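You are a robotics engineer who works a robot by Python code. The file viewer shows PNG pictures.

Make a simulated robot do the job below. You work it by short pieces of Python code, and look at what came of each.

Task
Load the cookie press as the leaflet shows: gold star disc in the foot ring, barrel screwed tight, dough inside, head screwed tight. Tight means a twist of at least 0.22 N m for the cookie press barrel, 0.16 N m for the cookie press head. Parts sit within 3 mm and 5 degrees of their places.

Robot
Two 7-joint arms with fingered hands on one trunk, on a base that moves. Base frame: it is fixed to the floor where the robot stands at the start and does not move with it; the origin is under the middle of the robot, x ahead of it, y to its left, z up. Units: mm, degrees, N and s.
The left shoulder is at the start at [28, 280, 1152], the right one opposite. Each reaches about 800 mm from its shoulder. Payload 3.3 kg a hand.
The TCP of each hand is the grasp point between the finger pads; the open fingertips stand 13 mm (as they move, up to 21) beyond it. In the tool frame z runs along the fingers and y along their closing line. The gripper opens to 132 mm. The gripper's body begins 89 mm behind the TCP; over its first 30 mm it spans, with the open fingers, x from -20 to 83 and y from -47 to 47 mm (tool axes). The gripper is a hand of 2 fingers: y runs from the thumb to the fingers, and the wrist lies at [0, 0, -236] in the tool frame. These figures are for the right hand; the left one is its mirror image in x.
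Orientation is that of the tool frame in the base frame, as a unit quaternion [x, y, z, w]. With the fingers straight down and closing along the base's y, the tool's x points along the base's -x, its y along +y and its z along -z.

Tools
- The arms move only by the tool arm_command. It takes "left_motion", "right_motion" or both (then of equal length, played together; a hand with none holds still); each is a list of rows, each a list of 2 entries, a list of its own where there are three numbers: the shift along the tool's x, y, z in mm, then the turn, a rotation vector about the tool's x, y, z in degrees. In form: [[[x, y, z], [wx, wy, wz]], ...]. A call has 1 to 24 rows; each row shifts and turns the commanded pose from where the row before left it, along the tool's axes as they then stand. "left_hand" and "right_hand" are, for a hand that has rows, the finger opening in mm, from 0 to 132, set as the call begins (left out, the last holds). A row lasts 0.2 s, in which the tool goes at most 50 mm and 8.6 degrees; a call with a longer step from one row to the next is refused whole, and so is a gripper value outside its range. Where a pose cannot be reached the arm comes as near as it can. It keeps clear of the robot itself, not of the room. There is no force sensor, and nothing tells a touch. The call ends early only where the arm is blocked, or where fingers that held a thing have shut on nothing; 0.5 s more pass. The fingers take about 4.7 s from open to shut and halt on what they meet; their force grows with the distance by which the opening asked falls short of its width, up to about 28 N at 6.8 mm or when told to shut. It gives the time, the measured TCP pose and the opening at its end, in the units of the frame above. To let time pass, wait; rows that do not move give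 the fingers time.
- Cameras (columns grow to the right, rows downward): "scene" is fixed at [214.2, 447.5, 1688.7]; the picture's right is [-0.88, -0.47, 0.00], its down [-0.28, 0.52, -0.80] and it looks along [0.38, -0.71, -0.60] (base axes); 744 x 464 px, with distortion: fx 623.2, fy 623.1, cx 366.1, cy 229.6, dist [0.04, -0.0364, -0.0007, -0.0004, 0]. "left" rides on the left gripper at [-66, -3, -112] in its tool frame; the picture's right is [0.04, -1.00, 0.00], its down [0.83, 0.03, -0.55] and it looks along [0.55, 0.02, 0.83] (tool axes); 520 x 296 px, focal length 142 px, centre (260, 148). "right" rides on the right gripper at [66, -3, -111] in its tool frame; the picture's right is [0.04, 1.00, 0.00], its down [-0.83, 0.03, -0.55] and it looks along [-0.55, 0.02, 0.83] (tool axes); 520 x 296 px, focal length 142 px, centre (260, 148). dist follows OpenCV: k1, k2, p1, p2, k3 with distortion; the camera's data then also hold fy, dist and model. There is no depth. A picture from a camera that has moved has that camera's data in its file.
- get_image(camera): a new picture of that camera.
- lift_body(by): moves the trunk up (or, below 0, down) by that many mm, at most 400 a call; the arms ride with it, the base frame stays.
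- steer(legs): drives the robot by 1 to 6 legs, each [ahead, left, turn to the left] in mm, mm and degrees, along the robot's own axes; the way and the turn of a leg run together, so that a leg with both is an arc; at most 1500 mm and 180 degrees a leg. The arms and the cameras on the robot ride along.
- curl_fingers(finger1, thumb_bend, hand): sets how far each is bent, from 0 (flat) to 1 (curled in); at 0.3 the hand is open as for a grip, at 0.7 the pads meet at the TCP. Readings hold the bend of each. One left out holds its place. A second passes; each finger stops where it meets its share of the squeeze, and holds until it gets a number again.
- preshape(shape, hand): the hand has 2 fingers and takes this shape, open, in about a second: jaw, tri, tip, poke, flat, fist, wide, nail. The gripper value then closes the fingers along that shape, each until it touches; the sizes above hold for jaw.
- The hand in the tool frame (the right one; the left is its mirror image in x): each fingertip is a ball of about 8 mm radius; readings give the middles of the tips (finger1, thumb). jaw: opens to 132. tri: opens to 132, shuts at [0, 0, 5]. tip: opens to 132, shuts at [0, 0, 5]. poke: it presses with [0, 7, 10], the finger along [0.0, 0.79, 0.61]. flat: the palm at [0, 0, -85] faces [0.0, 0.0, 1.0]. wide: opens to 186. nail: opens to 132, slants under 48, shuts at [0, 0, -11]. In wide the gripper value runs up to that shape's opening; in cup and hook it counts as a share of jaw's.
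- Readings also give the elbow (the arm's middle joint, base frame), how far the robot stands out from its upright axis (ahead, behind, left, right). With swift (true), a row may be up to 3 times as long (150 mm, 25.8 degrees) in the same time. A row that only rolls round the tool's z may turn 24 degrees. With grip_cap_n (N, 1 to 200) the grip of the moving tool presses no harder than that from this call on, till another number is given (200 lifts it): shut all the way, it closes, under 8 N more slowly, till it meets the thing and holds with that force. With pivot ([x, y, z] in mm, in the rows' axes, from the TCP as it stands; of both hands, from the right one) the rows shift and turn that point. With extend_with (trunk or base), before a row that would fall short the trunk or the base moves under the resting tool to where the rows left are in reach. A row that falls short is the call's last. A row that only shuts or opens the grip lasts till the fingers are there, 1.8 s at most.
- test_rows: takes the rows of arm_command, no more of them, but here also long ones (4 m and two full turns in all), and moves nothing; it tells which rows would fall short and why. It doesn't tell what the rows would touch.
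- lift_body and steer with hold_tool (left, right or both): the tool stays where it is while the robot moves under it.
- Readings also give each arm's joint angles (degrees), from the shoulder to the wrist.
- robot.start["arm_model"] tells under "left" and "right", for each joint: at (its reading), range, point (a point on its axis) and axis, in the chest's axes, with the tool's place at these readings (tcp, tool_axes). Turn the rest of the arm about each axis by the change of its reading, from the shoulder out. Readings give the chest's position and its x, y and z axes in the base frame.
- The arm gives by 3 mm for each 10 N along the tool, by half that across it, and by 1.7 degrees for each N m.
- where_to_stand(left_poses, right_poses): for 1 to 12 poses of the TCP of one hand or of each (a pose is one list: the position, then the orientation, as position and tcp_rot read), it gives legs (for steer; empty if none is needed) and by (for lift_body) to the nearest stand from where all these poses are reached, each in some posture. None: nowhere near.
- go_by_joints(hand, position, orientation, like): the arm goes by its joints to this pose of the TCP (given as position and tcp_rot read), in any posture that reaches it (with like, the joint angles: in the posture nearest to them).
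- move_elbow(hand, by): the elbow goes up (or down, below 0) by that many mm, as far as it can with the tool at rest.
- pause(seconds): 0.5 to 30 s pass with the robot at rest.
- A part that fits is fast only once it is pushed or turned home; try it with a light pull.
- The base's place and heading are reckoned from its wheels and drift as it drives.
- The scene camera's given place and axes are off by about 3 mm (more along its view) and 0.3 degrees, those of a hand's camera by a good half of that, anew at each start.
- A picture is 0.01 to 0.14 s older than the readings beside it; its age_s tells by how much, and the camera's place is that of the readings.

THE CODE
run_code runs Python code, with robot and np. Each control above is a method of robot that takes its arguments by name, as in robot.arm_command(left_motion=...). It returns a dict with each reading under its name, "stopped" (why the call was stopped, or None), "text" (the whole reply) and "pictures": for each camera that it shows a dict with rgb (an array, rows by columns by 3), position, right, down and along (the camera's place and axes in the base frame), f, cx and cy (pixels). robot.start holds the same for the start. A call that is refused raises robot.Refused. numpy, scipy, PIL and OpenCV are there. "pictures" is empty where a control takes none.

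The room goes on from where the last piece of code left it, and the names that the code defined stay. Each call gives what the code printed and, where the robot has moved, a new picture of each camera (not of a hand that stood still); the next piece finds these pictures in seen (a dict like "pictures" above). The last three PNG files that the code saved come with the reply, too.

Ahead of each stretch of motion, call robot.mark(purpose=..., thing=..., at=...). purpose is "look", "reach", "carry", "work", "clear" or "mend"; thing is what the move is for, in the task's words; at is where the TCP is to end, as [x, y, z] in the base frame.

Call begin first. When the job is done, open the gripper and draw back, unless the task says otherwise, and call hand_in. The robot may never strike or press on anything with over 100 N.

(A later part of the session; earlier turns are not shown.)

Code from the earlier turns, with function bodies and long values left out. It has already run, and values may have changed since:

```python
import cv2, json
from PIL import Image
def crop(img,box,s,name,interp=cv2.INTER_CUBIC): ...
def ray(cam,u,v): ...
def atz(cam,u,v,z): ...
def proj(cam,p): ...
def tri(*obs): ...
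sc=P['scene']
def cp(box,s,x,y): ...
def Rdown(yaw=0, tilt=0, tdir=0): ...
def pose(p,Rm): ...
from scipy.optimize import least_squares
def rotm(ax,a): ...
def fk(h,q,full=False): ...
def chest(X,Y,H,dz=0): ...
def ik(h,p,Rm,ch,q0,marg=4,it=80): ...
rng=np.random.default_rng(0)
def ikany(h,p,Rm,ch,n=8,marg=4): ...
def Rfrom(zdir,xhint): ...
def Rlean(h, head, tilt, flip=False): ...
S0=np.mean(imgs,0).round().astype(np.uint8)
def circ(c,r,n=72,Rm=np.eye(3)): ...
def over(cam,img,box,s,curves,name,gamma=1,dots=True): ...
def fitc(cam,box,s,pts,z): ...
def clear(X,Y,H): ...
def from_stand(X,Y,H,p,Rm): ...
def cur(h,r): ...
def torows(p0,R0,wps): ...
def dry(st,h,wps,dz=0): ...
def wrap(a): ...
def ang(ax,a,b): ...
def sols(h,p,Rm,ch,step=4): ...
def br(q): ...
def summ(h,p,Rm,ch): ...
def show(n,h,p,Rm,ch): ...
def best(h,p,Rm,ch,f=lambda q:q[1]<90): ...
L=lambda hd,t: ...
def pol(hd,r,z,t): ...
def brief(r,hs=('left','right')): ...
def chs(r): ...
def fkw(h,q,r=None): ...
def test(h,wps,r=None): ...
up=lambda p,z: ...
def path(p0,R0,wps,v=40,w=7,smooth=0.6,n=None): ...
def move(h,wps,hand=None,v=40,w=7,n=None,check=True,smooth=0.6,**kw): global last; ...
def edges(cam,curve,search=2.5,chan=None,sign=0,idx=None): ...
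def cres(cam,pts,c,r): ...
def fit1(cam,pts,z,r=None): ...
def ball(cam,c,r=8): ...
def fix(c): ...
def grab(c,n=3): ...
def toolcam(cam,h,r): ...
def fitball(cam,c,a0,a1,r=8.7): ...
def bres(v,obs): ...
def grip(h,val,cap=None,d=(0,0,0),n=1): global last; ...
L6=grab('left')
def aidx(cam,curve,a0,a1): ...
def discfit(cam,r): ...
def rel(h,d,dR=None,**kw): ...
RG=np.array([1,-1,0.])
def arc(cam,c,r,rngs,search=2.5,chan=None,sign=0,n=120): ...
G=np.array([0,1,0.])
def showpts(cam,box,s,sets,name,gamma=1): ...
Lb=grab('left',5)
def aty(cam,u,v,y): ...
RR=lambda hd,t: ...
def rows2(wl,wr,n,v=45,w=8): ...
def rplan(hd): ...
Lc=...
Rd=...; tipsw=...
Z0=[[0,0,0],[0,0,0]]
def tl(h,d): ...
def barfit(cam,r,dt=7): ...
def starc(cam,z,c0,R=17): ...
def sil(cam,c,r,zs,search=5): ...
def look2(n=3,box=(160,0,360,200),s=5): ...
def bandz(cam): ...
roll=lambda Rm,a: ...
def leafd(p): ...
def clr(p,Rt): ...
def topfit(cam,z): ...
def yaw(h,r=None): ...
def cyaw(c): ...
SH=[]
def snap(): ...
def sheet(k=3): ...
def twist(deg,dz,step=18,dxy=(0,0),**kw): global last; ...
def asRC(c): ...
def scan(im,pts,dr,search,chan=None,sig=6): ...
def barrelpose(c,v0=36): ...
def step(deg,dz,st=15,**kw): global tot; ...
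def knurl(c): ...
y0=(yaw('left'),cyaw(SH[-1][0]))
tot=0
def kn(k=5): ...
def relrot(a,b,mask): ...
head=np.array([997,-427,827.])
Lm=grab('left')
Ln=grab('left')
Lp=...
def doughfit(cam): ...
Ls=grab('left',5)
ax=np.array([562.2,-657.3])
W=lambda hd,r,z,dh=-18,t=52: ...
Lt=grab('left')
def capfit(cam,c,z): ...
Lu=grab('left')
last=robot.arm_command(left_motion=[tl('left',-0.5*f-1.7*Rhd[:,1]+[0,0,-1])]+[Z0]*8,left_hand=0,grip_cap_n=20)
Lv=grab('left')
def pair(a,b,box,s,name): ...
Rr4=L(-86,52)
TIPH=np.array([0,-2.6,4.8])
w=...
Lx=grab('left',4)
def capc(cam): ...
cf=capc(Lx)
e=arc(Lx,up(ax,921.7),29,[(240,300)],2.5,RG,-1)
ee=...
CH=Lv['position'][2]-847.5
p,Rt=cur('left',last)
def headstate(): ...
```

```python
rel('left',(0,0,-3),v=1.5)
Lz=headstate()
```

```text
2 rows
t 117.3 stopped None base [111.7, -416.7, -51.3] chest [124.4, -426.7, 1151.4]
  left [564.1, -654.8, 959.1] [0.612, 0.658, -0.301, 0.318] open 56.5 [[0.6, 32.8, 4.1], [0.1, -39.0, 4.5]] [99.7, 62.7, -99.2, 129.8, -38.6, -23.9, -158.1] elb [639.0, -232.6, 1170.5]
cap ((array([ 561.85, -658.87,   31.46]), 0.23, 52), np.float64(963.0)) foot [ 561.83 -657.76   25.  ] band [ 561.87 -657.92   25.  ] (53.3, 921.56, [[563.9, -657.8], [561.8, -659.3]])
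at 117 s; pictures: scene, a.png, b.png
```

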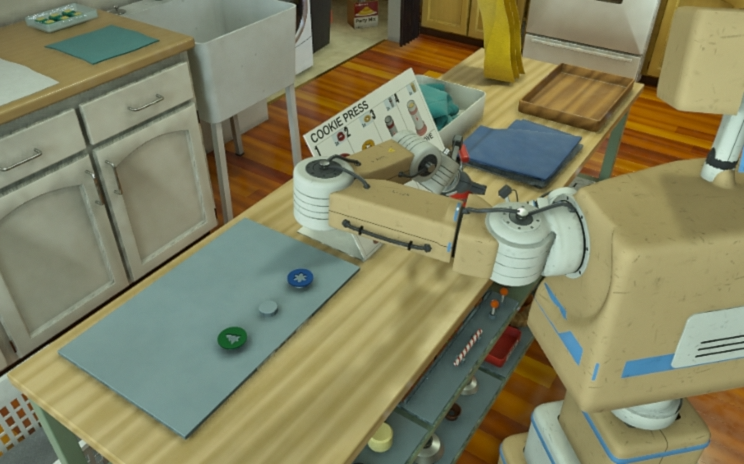

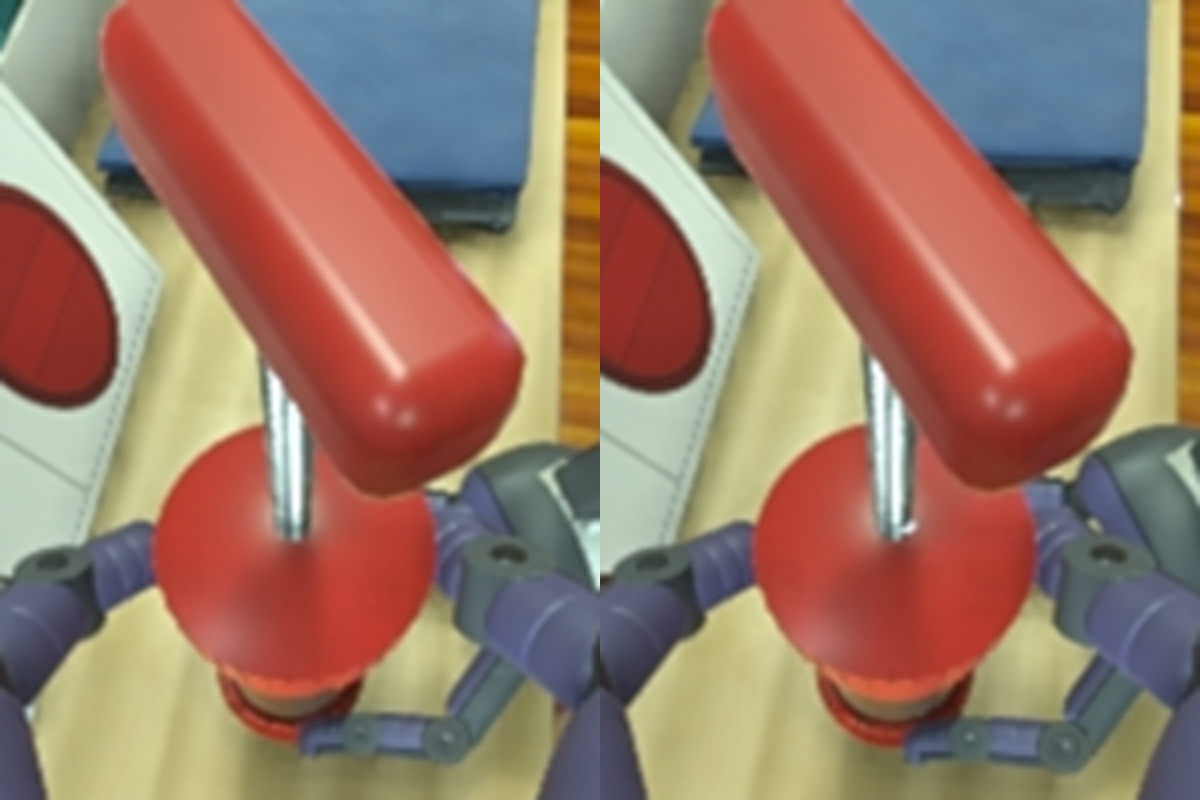

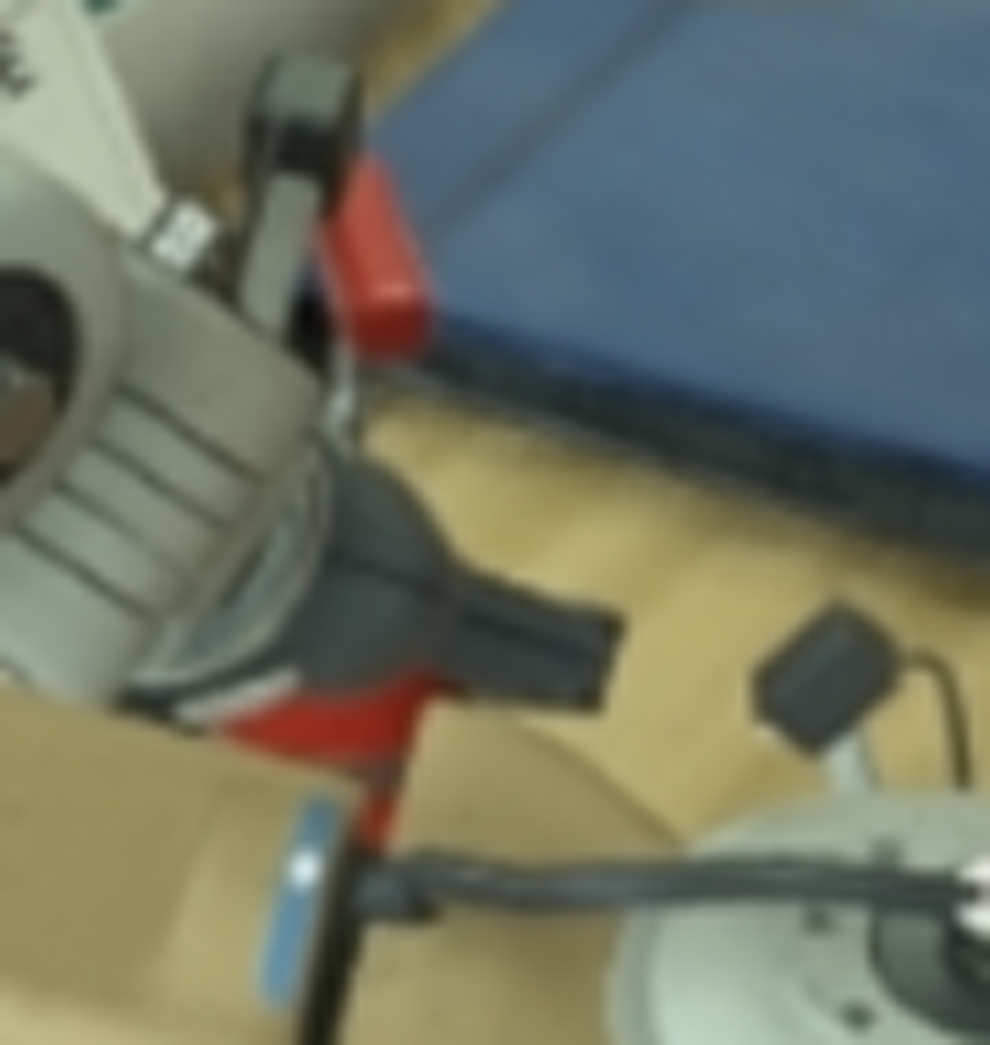

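```python
robot.mark(purpose='clear',thing='cookie press head',at=last['left_position'])
last=robot.arm_command(left_motion=[tl('left',(-1.5,0.5,0.5)),Z0],left_hand=78);brief(last,('left',))
LA=headstate()
def planeview(cam,r,name):
    p,Rt=cur('right',r);ys=np.arange(-80,80,.25);zs=np.arange(20,-130,-.25);Y,Zz=np.meshgrid(ys,zs)
    uv=proj(cam,p+np.stack([0*Y,Y,Zz],-1).reshape(-1,3)@Rt.T).reshape(*Y.shape,2).astype(np.float32)
    im=cv2.remap(cam['rgb'],uv[...,0],uv[...,1],cv2.INTER_CUBIC)
    for y in (-40,-29,0,29,40): cv2.line(im,(int((y+80)*4),0),(int((y+80)*4),599),(0,255,255),1)
    for z in (0,-50,-66,-80,-90): cv2.line(im,(0,int((20-z)*4)),(639,int((20-z)*4)),(255,255,255),1)
    return im
Image.fromarray(np.hstack([planeview(SH[i][0],SH[i][2],'') for i in (1,3)])).save('c.png')
print('handle near top',tri((Lt,*cp((170,0),6,640,578)),(Lu,*cp((170,0),6,765,548)),(Lm,*cp((200,20),6,420,255))))
```

```text
t 118.1 stopped None base [111.7, -416.7, -51.3] chest [124.4, -426.7, 1151.3]
  left [563.1, -654.9, 958.7] [0.613, 0.658, -0.301, 0.317] open 72.4 [[0.7, 43.3, 4.9], [0.0, -47.7, 4.1]] [99.7, 62.7, -99.3, 130.1, -38.7, -24.1, -157.9] elb [639.0, -235.2, 1166.9]
cap ((array([ 562.6 , -658.68,   31.61]), 0.22, 52), np.float64(962.0999999999999)) foot [ 562.56 -657.55   25.  ] band [ 562.4  -657.33   25.  ] (53.2, 921.57, [[563.7, -657.8], [561.7, -659.3]])
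handle near top (array([ 967.5, -420.5,  934.7]), [0.3, 0.5, 0.6])
at 118 s; pictures: scene, left, a.png, b.png, c.png
```

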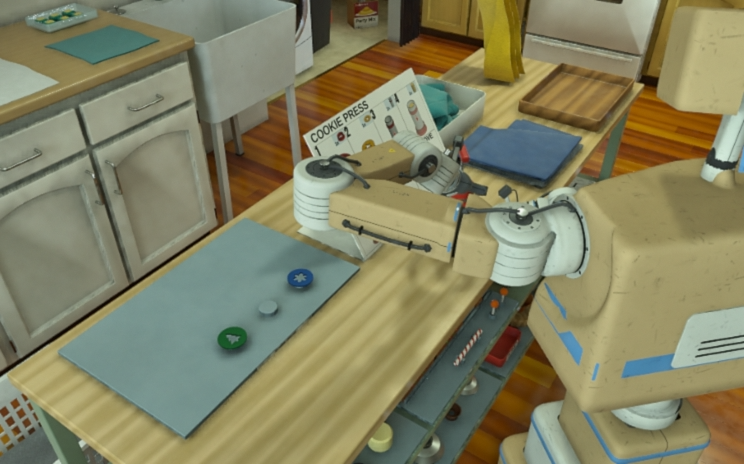

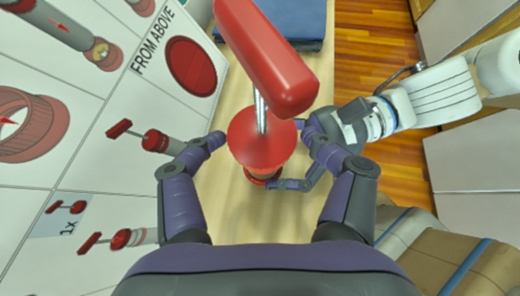

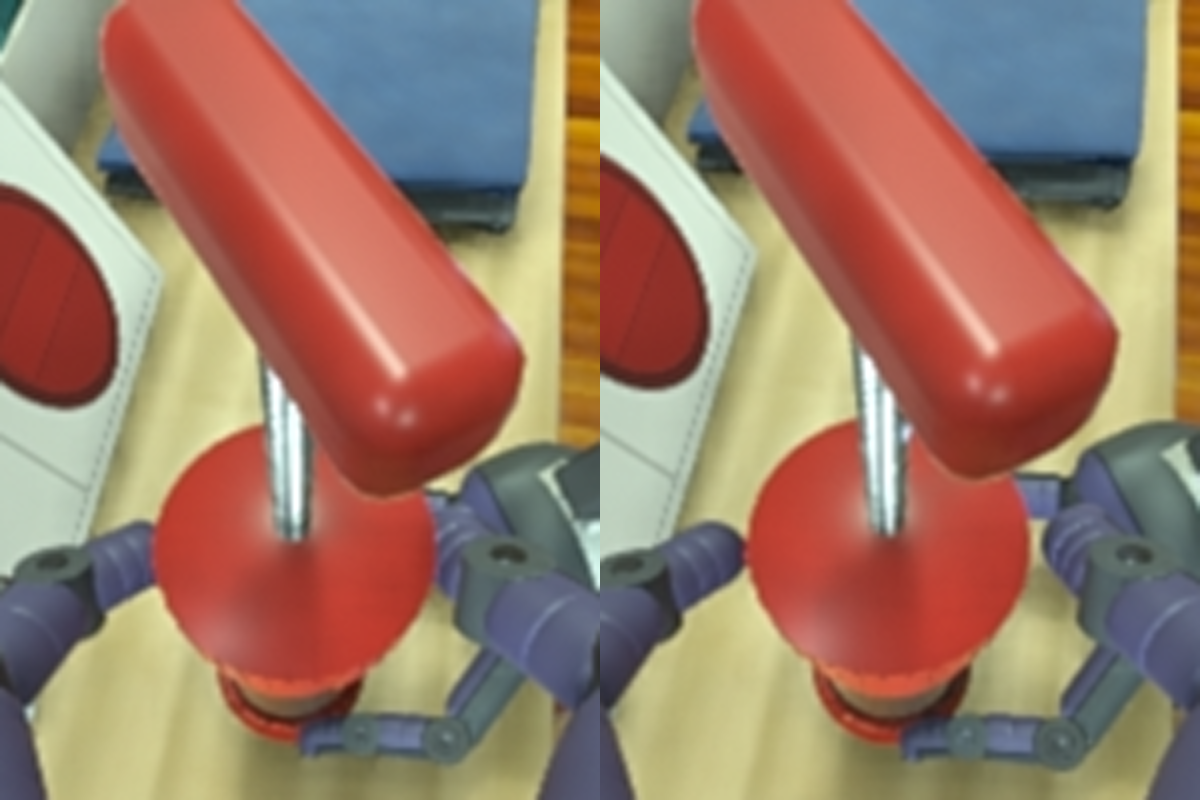

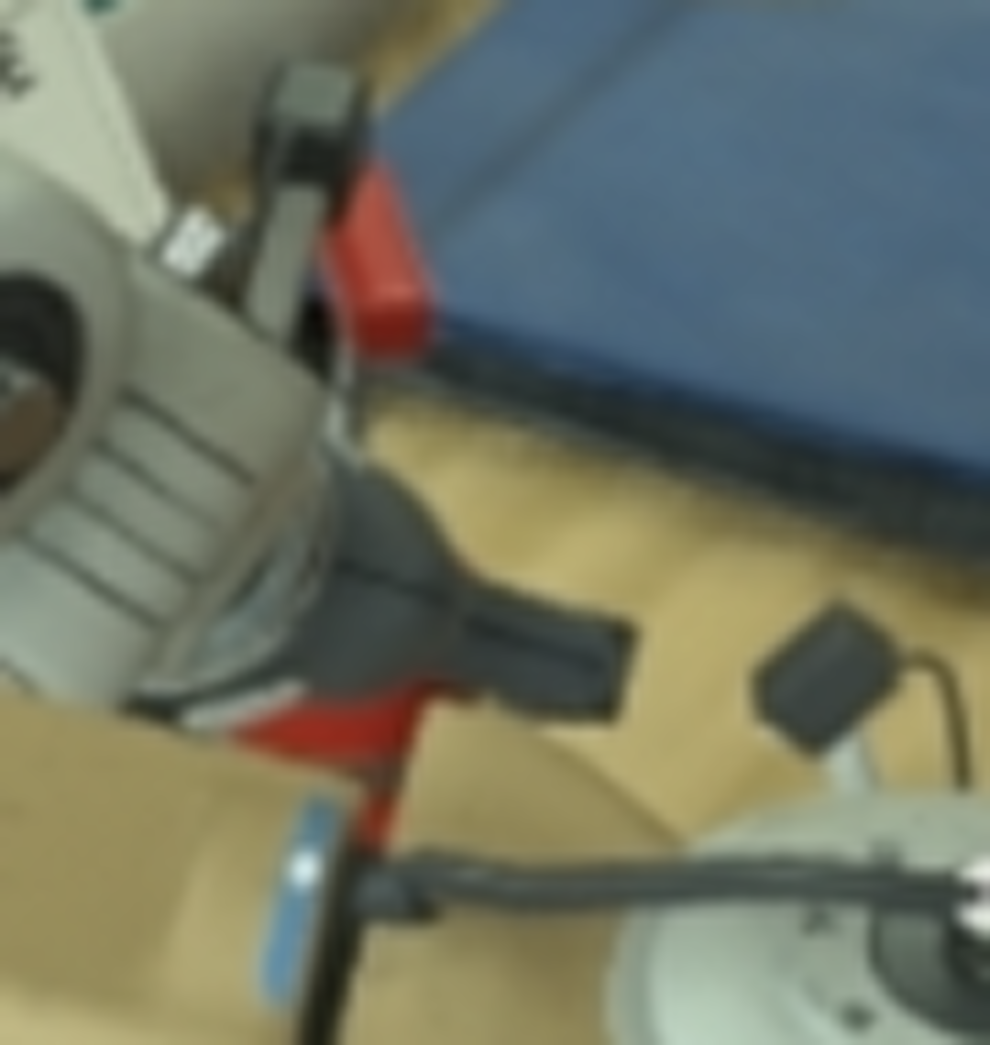

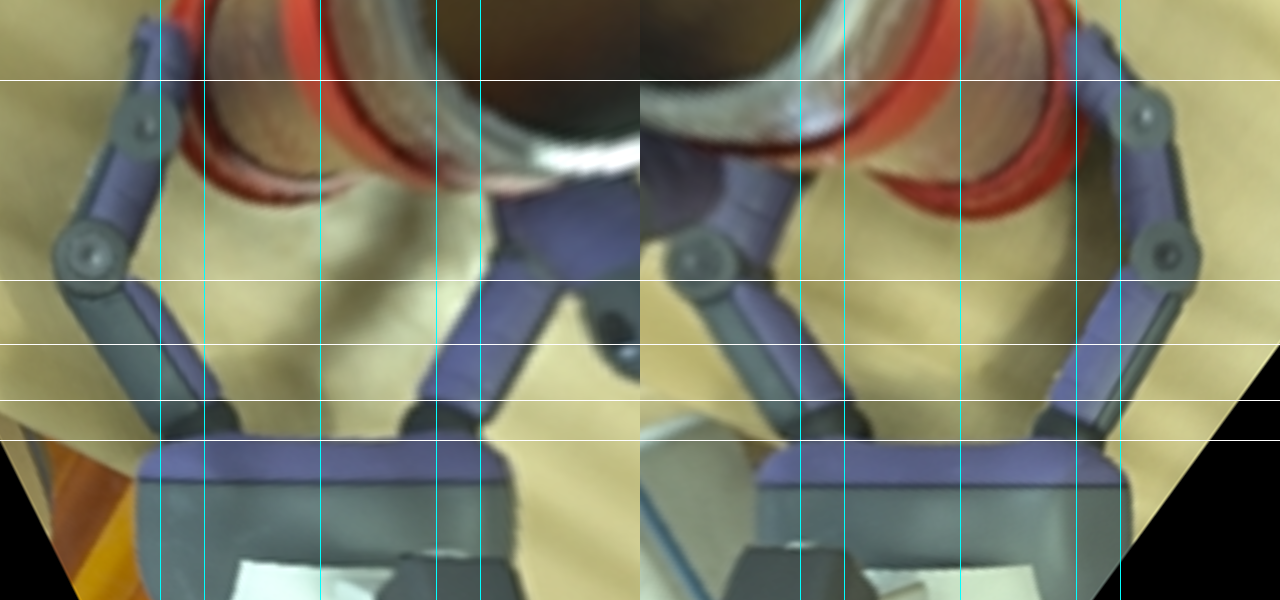

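```python
def leafview(cam,a0,a1,b0,b1,s=8):
    o=np.array([702.7,-485,824.]);e1=np.array([-0.107,-0.994,0]);e2=np.array([0.5,-0.054,0.864]);e2/=np.linalg.norm(e2)
    A,B=np.meshgrid(np.arange(a0,a1,1/s),np.arange(b1,b0,-1/s))
    uv=proj(cam,o+A.reshape(-1,1)*e1+B.reshape(-1,1)*e2).reshape(*A.shape,2).astype(np.float32);return cv2.remap(cam['rgb'],uv[...,0],uv[...,1],cv2.INTER_LANCZOS4)
Image.fromarray(np.hstack([leafview(c,135,205,10,130,9) for c in (Lb,L6)]+[leafview(Rd,25,85,10,130,9)])).save('a.png')
def hmask(cam,seed):
    im=cam['rgb'].astype(float);m=((im[...,0]-im[...,1])>55).astype(np.uint8);n,lab=cv2.connectedComponents(cv2.morphologyEx(m,cv2.MORPH_OPEN,np.ones((3,3),np.uint8)));return lab==lab[seed[1],seed[0]]
def boxpts(c,yw,l,w,h,r=2.5):
    Rm=rotm([0,0,1],np.radians(yw));dirs=np.array([d for d in rng.normal(size=(0,3))]+[[np.cos(a)*np.cos(b),np.sin(a)*np.cos(b),np.sin(b)] for a in np.arange(0,6.28,.52) for b in np.arange(-1.57,1.6,.52)])
    return np.vstack([np.array(c)+(np.array([x*(l/2-r),y*(w/2-r),z*(h/2-r)])+r*dirs)@Rm.T for x in(-1,1) for y in(-1,1) for z in(-1,1)])
DIRS=np.array([[np.cos(a),np.sin(a)] for a in np.radians(np.arange(0,360,10))])
def supp(m):
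    v,u=np.nonzero(m);return (np.stack([u,v],1)@DIRS.T).max(0)+0.3
S1=dict(sc);S1['rgb']=S0
obsH=[(Lm,supp(hmask(Lm,(257,50)))),(Lp,supp(hmask(Lp,(275,45))))]
mc=hmask(Lc,(512,25));sc_=supp(mc);sel=(DIRS[:,0]<-0.5)
def fH(v):
    B=boxpts([996.3,-424.5,v[0]],*v[1:]);return np.r_[np.concatenate([(proj(c,B)@DIRS.T).max(0)-s for c,s in obsH]),((proj(Lc,B)@DIRS.T).max(0)-sc_)[sel]]
o=least_squares(fH,[925,-2,56,14,14]);print(o.x,np.std(o.fun));HV=o.x
def hull(cam,B): 
    uv=proj(cam,B);from scipy.spatial import ConvexHull;i=ConvexHull(uv).vertices;Q=B[np.r_[i,i[0]]];return np.vstack([np.linspace(Q[k],Q[k+1],max(2,int(np.linalg.norm(Q[k]-Q[k+1])/1.5))) for k in range(len(i))])
zc=LA['position'][2]-(Lv['position'][2]-HV[0])
_=over(LA,LA['rgb'],(190,0,340,200),5,[hull(LA,boxpts([562.6,-658.7,zc],HV[1]-59,*HV[2:]))],'b.png');print(zc)
_=over(Lt,Lt['rgb'],(190,0,340,200),5,[hull(Lt,boxpts([996.3,-424,HV[0]],*HV[1:]))],'c.png')
```

```text
[920.26969313  -5.41958153  43.00764303  58.49366047   5.00000922] 5.655836533123466
1034.8696931326413
at 118 s; pictures: a.png, b.png, c.png
```

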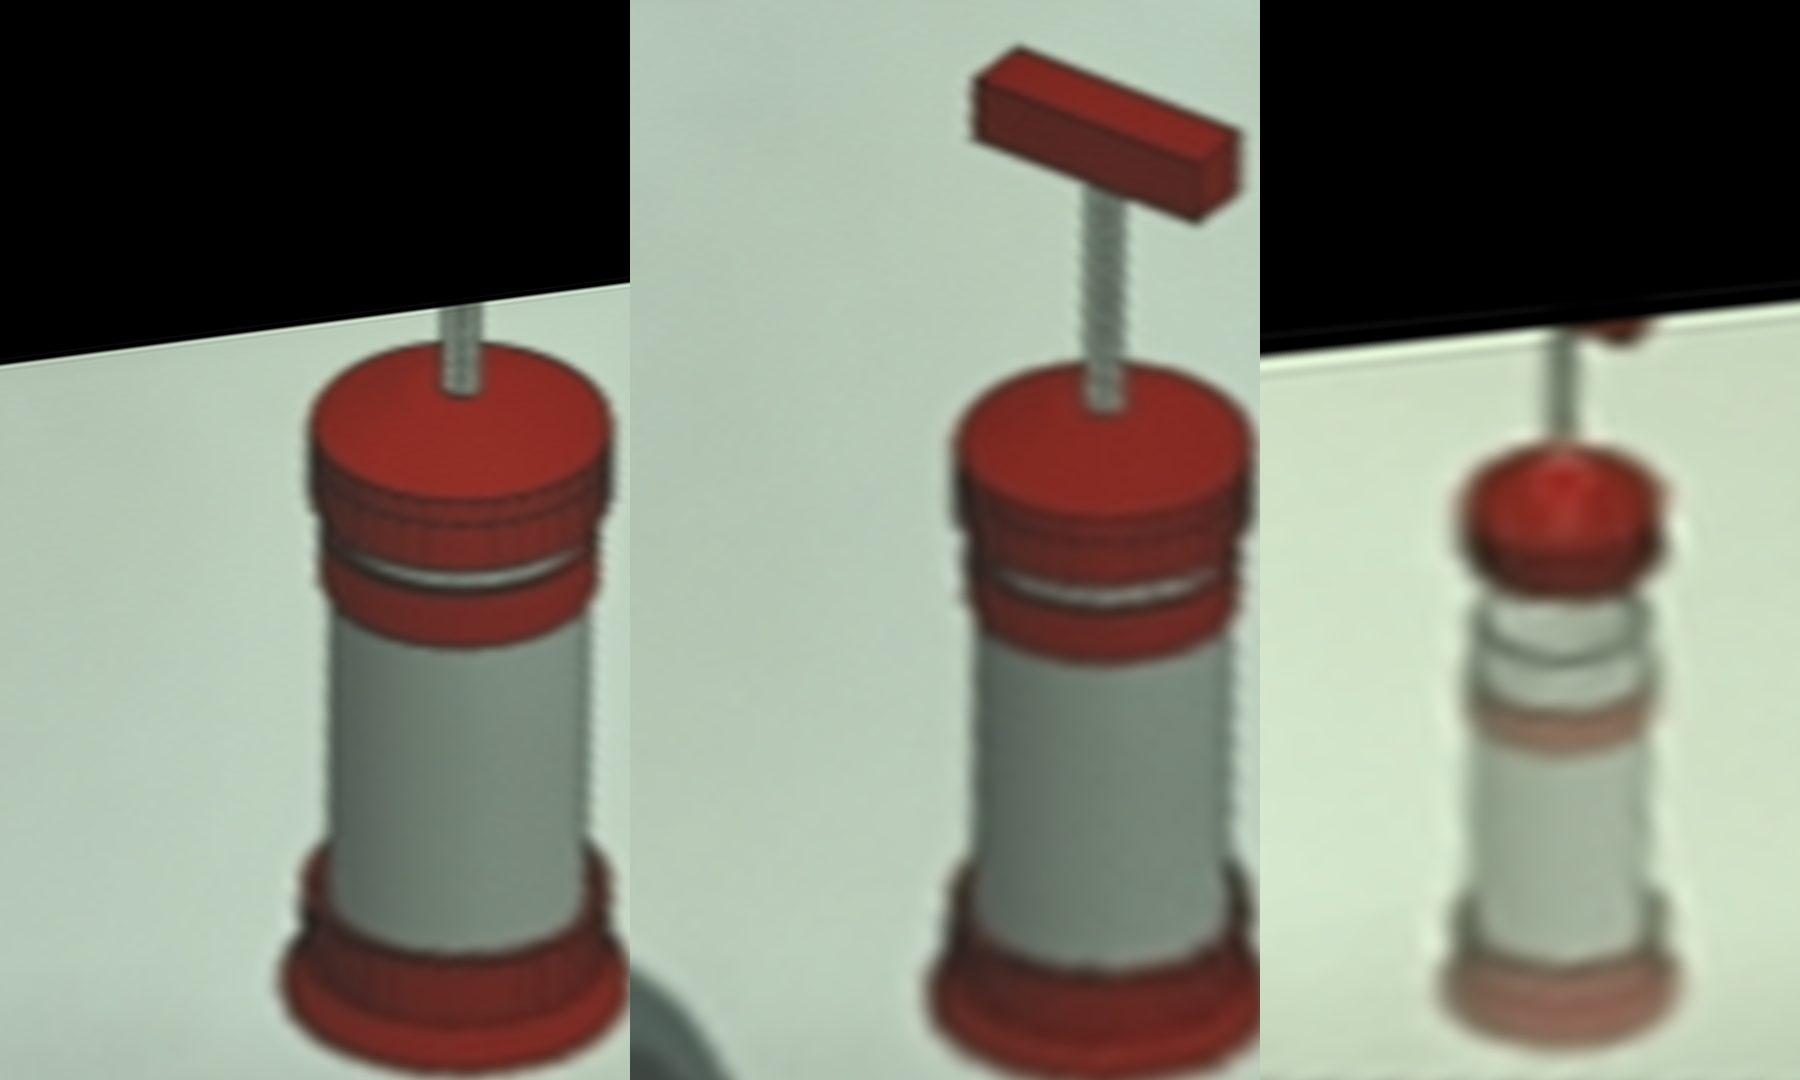

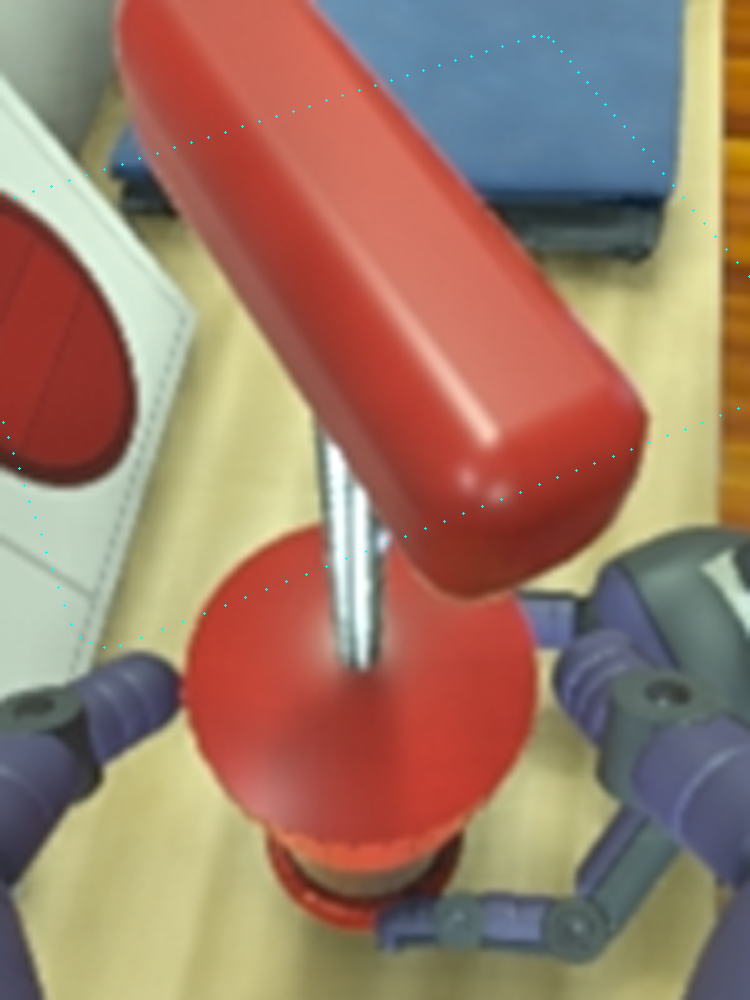

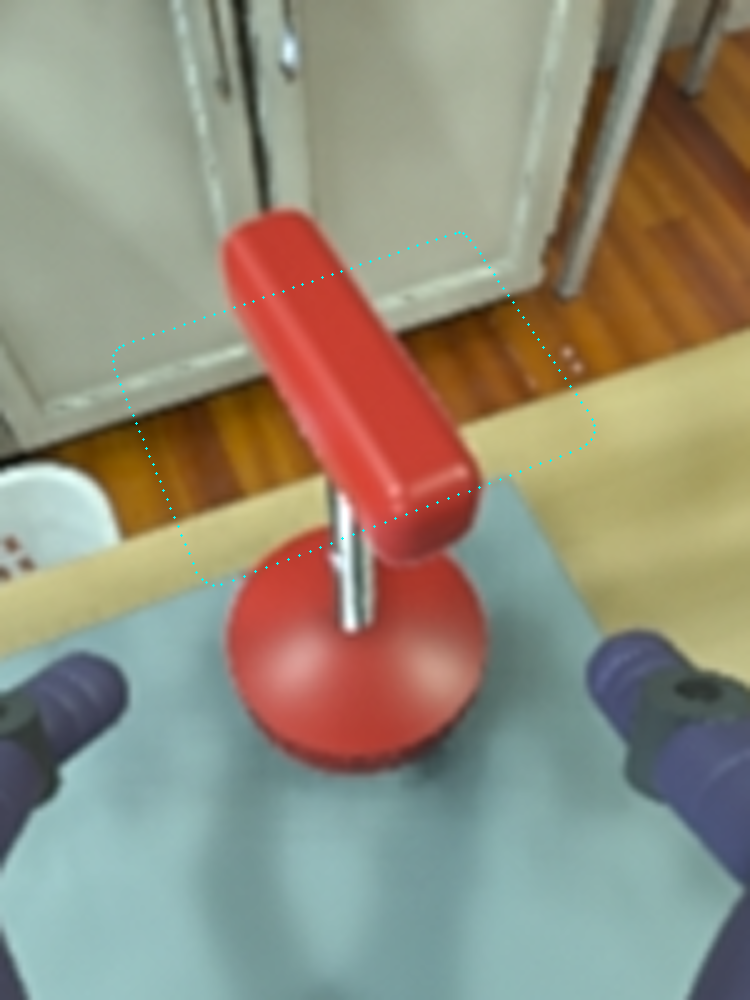

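```python
ax=np.array([562.3,-657.4])
robot.mark(purpose='reach',thing='cookie press head',at=[562,-657,963])
p,Rt=cur('left',last);R0_=L(-86,0)
w=[(p+[0,0,24],Rt,10),(up(ax,997),roll(R0_,-30))]
print(test('left',[x[:2] for x in w]+[(up(ax,997),roll(R0_,-130)),(up(ax,997),roll(R0_,-228)),(up(ax,963),roll(R0_,-228)),(up(ax,962),roll(R0_,-100)),(up(ax,961),roll(R0_,15))]))
r=move('left',w,hand=84,w=7)
if r:
    LB=grab('left',4)
    def capfitU(cam,z): return fit1(cam,arc(cam,up(ax,z),31.4,[(-30,30),(150,210)],4,RG,-1),z)
    for z in (961,964):print(capfitU(LB,z))
    _=over(LB,LB['rgb'],(170,60,350,250),5,[hull(LB,boxpts([*ax,1036.5],-62,56,14,14)),circ(up(ax,963.5),31.4),circ(up(ax,945.5),31.4),circ(up(ax,935.6),28.5),circ(up(ax,921.6),28.5)],'a.png')
    crop(LB['rgb'],(210,70,310,170),10,'b.png')
```

```text
every row is in reach
12 rows
t 121.1 stopped None base [111.7, -416.7, -51.3] chest [123.1, -427.0, 1152.1]
  left [561.7, -657.7, 996.6] [0.466, 0.885, 0.0, 0.002] open 81.7 [[0.9, 49.7, 5.2], [-0.3, -50.0, 3.7]] [127.4, 9.8, -123.9, 72.6, -75.5, 40.5, -126.9] elb [524.0, -438.3, 1309.8]
(array([ 560.05, -656.03,   31.72]), 0.22, 43)
(array([ 560.76, -657.14,   31.07]), 0.21, 43)
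at 121 s; pictures: scene, left, a.png, b.png
```

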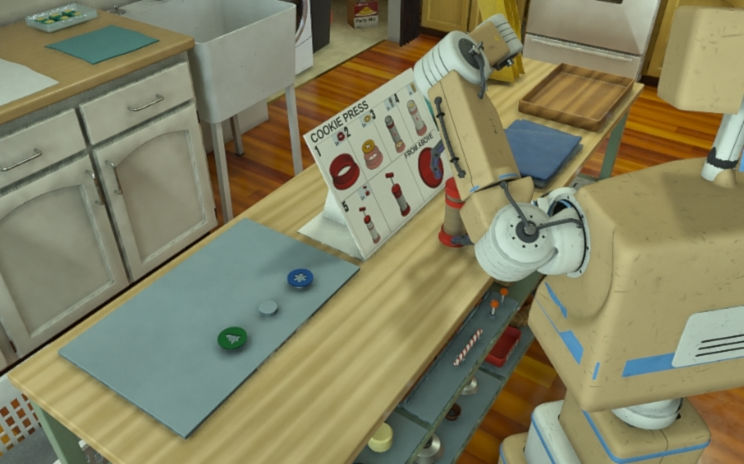

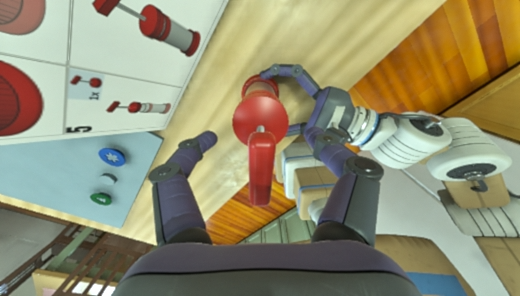

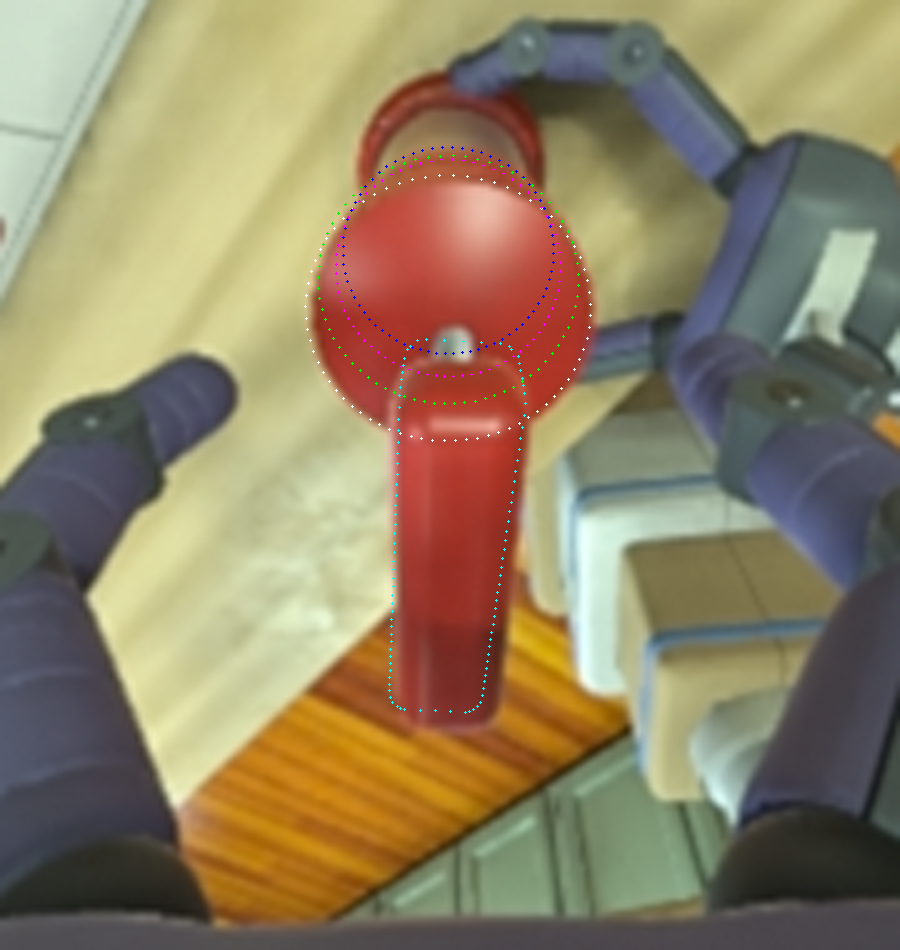

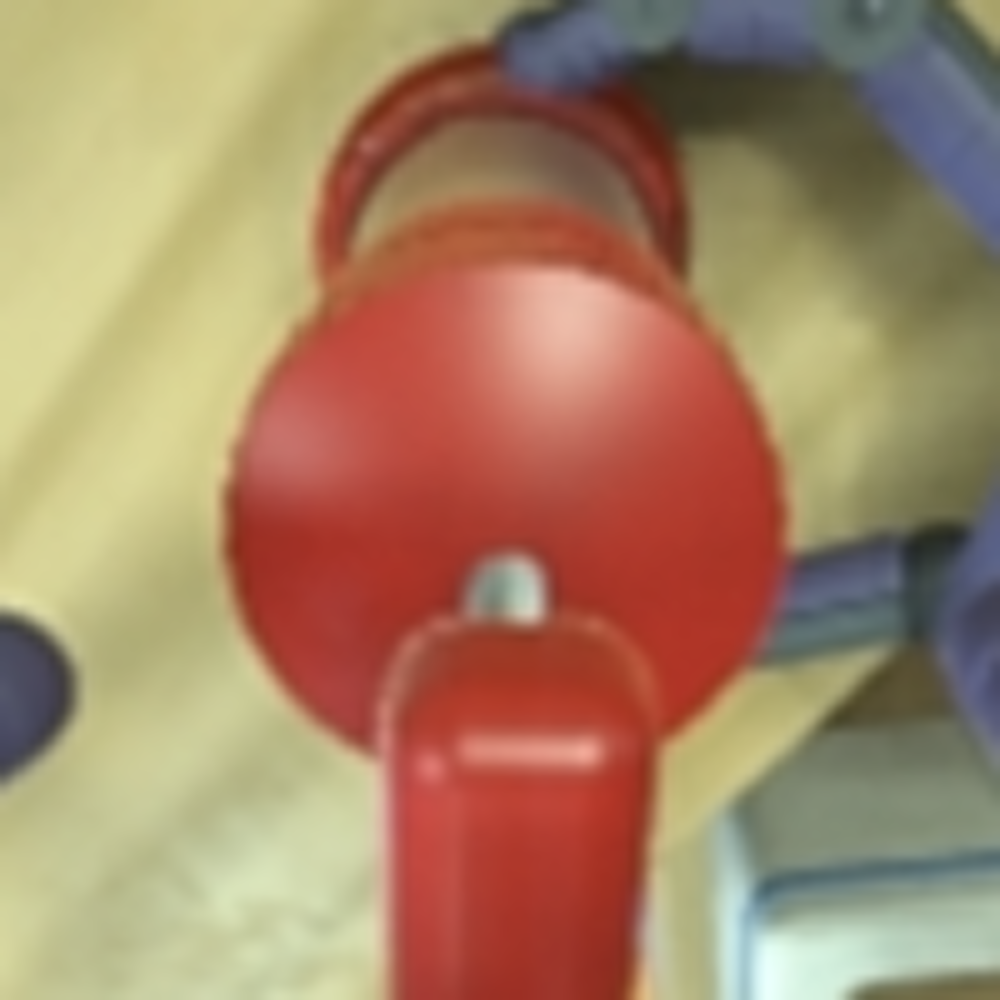

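```python
rows=[[[0,0,0],[0,0,-202/9]]]*9+[[[0,0,d],[0,0,0]] for d in (8,11,9,5.5)]
print(robot.test_rows(left_motion=rows)['text'].split('\n')[0])
last=robot.arm_command(left_motion=rows,left_hand=80);brief(last)
LC=grab('left',4);print(yaw('left'),toolcam(LC,'left',last)['position'],cur('left',last)[1][:,2])
for z in (961,964):print(capfitU(LC,z))
_=over(LC,LC['rgb'],(170,60,350,260),5,[hull(LC,boxpts([*ax,1038],-57,56,14,14)),circ(up(ax,963),31.4),circ(up(ax,945),31.4),np.linspace(*tipsw('left'),31),circ(up(ax,921.6),28.5)],'a.png')
crop(grab('right')['rgb'],(140,0,380,200),4,'b.png')
```

```text
every row is in reach
t 124.2 stopped None base [111.7, -416.7, -51.3] chest [123.2, -427.1, 1151.9]
  left [561.0, -657.1, 962.1] [0.957, -0.291, 0.0, 0.0] open 81.6 [[-0.5, 48.0, 4.3], [0.0, -47.5, 4.3]] [124.2, 11.2, -124.0, 76.1, -71.6, 36.5, 78.8] elb [533.9, -441.7, 1292.4]
  right [559.1, -659.6, 842.5] [0.805, 0.141, 0.567, -0.1] open 57.9 [[-0.6, 34.9, 5.0], [0.1, -39.2, 4.7]] [41.2, -9.3, -44.8, 60.0, -34.6, -12.6, 110.7] elb [86.7, -725.9, 944.4]
-123.83 [ -64.65824413   -3.25752451 -112.5       ] [ 0. -0. -1.]
(array([ 564.11, -656.66,   31.41]), 0.21, 45)
(array([ 562.71, -655.69,   30.57]), 0.18, 45)
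at 124 s; pictures: scene, left, a.png, b.png
```

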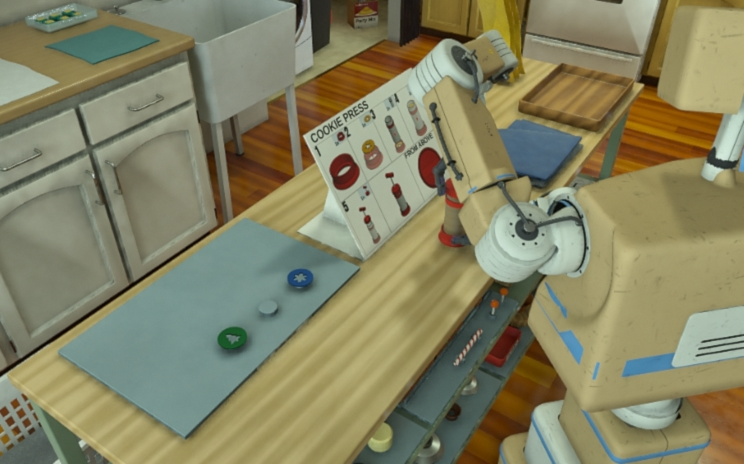

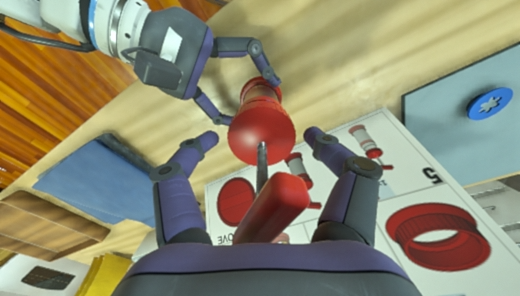

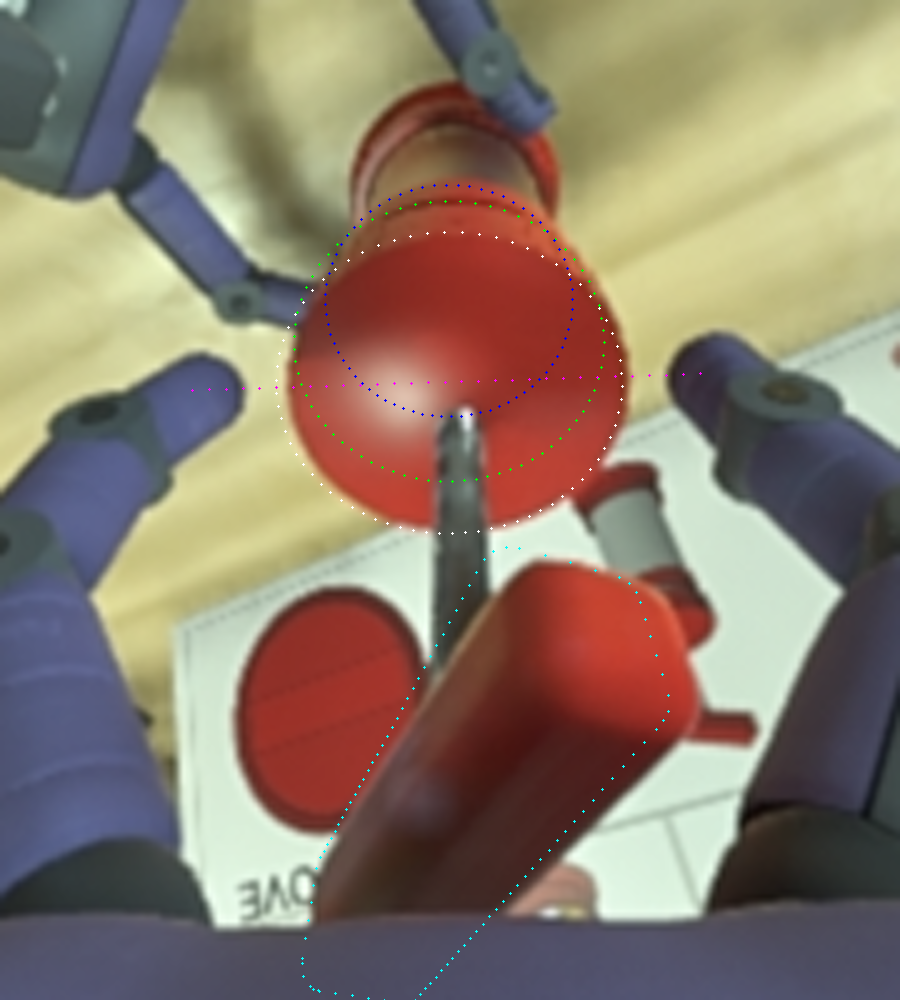

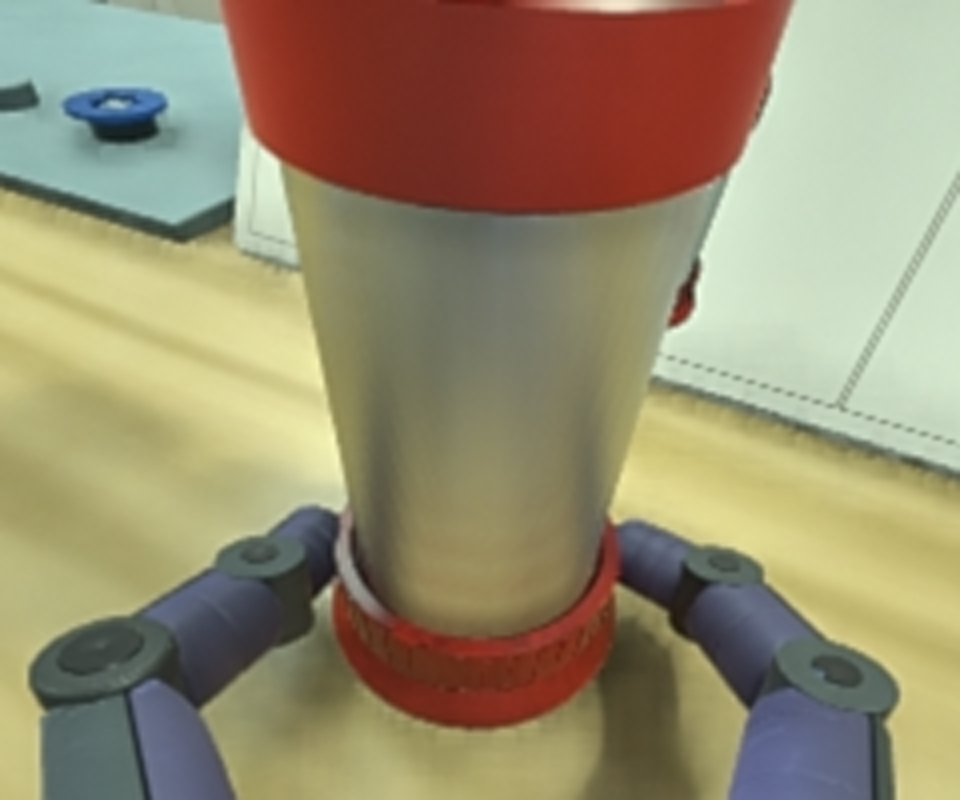

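```python
robot.mark(purpose='work',thing='cookie press head',at=[562,-657,957])
SC=[grab('scene',4)]
last=robot.arm_command(left_motion=[[[0.7,-1.3,1.2],[0,0,0]]]+[Z0]*8,left_hand=0,grip_cap_n=13);brief(last,('left',))
def hsnap():
    snap();SC.append(grab('scene',4))
def hsheet(k=3):
    Image.fromarray(np.hstack([cv2.resize(np.ascontiguousarray(s[0]['rgb'][65:250,200:330]),None,fx=4,fy=4,interpolation=cv2.INTER_CUBIC) for s in SH[-k:]])).save('a.png')
    Image.fromarray(np.hstack([cv2.resize(np.ascontiguousarray(s['rgb'][170:215,436:468]),None,fx=12,fy=12,interpolation=cv2.INTER_CUBIC) for s in [SC[0]]+SC[-k:]])).save('b.png')
def hstep(deg,dz,st=15,**kw):
    global tot
    twist(deg,dz,st,**kw);tot+=deg;hsnap();ry=cyaw(SH[-1][1])-y0[2]
    print('tot',tot,'lag',round(wrap(yaw('left')-y0[0]+tot),2),round(wrap(cyaw(SH[-1][0])-y0[1]+tot),2),'right',round(ry,2));return ry
hsnap();y0=(yaw('left'),cyaw(SH[-1][0]),cyaw(SH[-1][1]));tot=0
ry=hstep(120,1.6)
if ry>-0.2: hstep(120,1.0)
hsheet()
```

```text
t 126.1 stopped None base [111.7, -416.7, -51.3] chest [123.2, -427.2, 1151.9]
  left [563.3, -655.7, 962.6] [0.957, -0.291, 0.0, 0.0] open 57.2 [[-0.1, 35.8, 4.8], [0.8, -37.2, 4.5]] [124.0, 11.4, -124.1, 76.0, -71.5, 36.4, 78.6] elb [535.7, -443.1, 1293.8]
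yaw -123.83 53.86 right -69.33 band (52.6, 921.85, [[564.0, -657.6], [561.4, -659.3]])
t 128.1 stopped None base [111.7, -416.7, -51.3] chest [121.3, -426.6, 1151.2]
  left [562.9, -655.6, 961.8] [-0.224, 0.975, 0.001, 0.003] open 57.1 [[-0.1, 35.8, 4.8], [0.8, -37.2, 4.5]] [126.9, 10.0, -130.1, 78.3, -64.7, 39.3, -37.9] elb [531.2, -440.3, 1301.4]
  right [559.2, -659.4, 842.8] [0.805, 0.14, 0.567, -0.1] open 58.1 [[-0.6, 34.9, 5.0], [0.7, -40.5, 4.8]] [41.2, -9.4, -44.7, 60.0, -34.6, -12.7, 110.8] elb [86.5, -727.9, 943.8]
yaw 115.88 -66.49 right -69.35 band (50.4, 922.54, [[564.3, -657.5], [561.9, -659.3]])
tot 120 lag -0.29 -0.35 right -0.02
t 130.0 stopped None base [111.7, -416.7, -51.3] chest [121.5, -426.6, 1151.6]
  left [562.7, -656.2, 960.2] [0.732, 0.682, 0.0, -0.001] open 57.1 [[-0.1, 35.8, 4.8], [0.8, -37.2, 4.5]] [128.3, 9.3, -133.4, 79.5, -60.4, 41.0, -155.6] elb [525.1, -439.4, 1309.9]
  right [559.3, -659.6, 842.5] [0.806, 0.14, 0.567, -0.1] open 58.1 [[-0.6, 34.9, 5.0], [-0.1, -39.4, 5.7]] [41.3, -9.4, -44.7, 59.8, -34.6, -12.6, 110.8] elb [86.6, -724.9, 943.5]
yaw -4.05 173.51 right -69.34 band (52.5, 921.77, [[564.1, -657.9], [562.0, -659.5]])
tot 240 lag -0.22 -0.35 right -0.01
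at 130 s; pictures: scene, left, a.png, b.png
```

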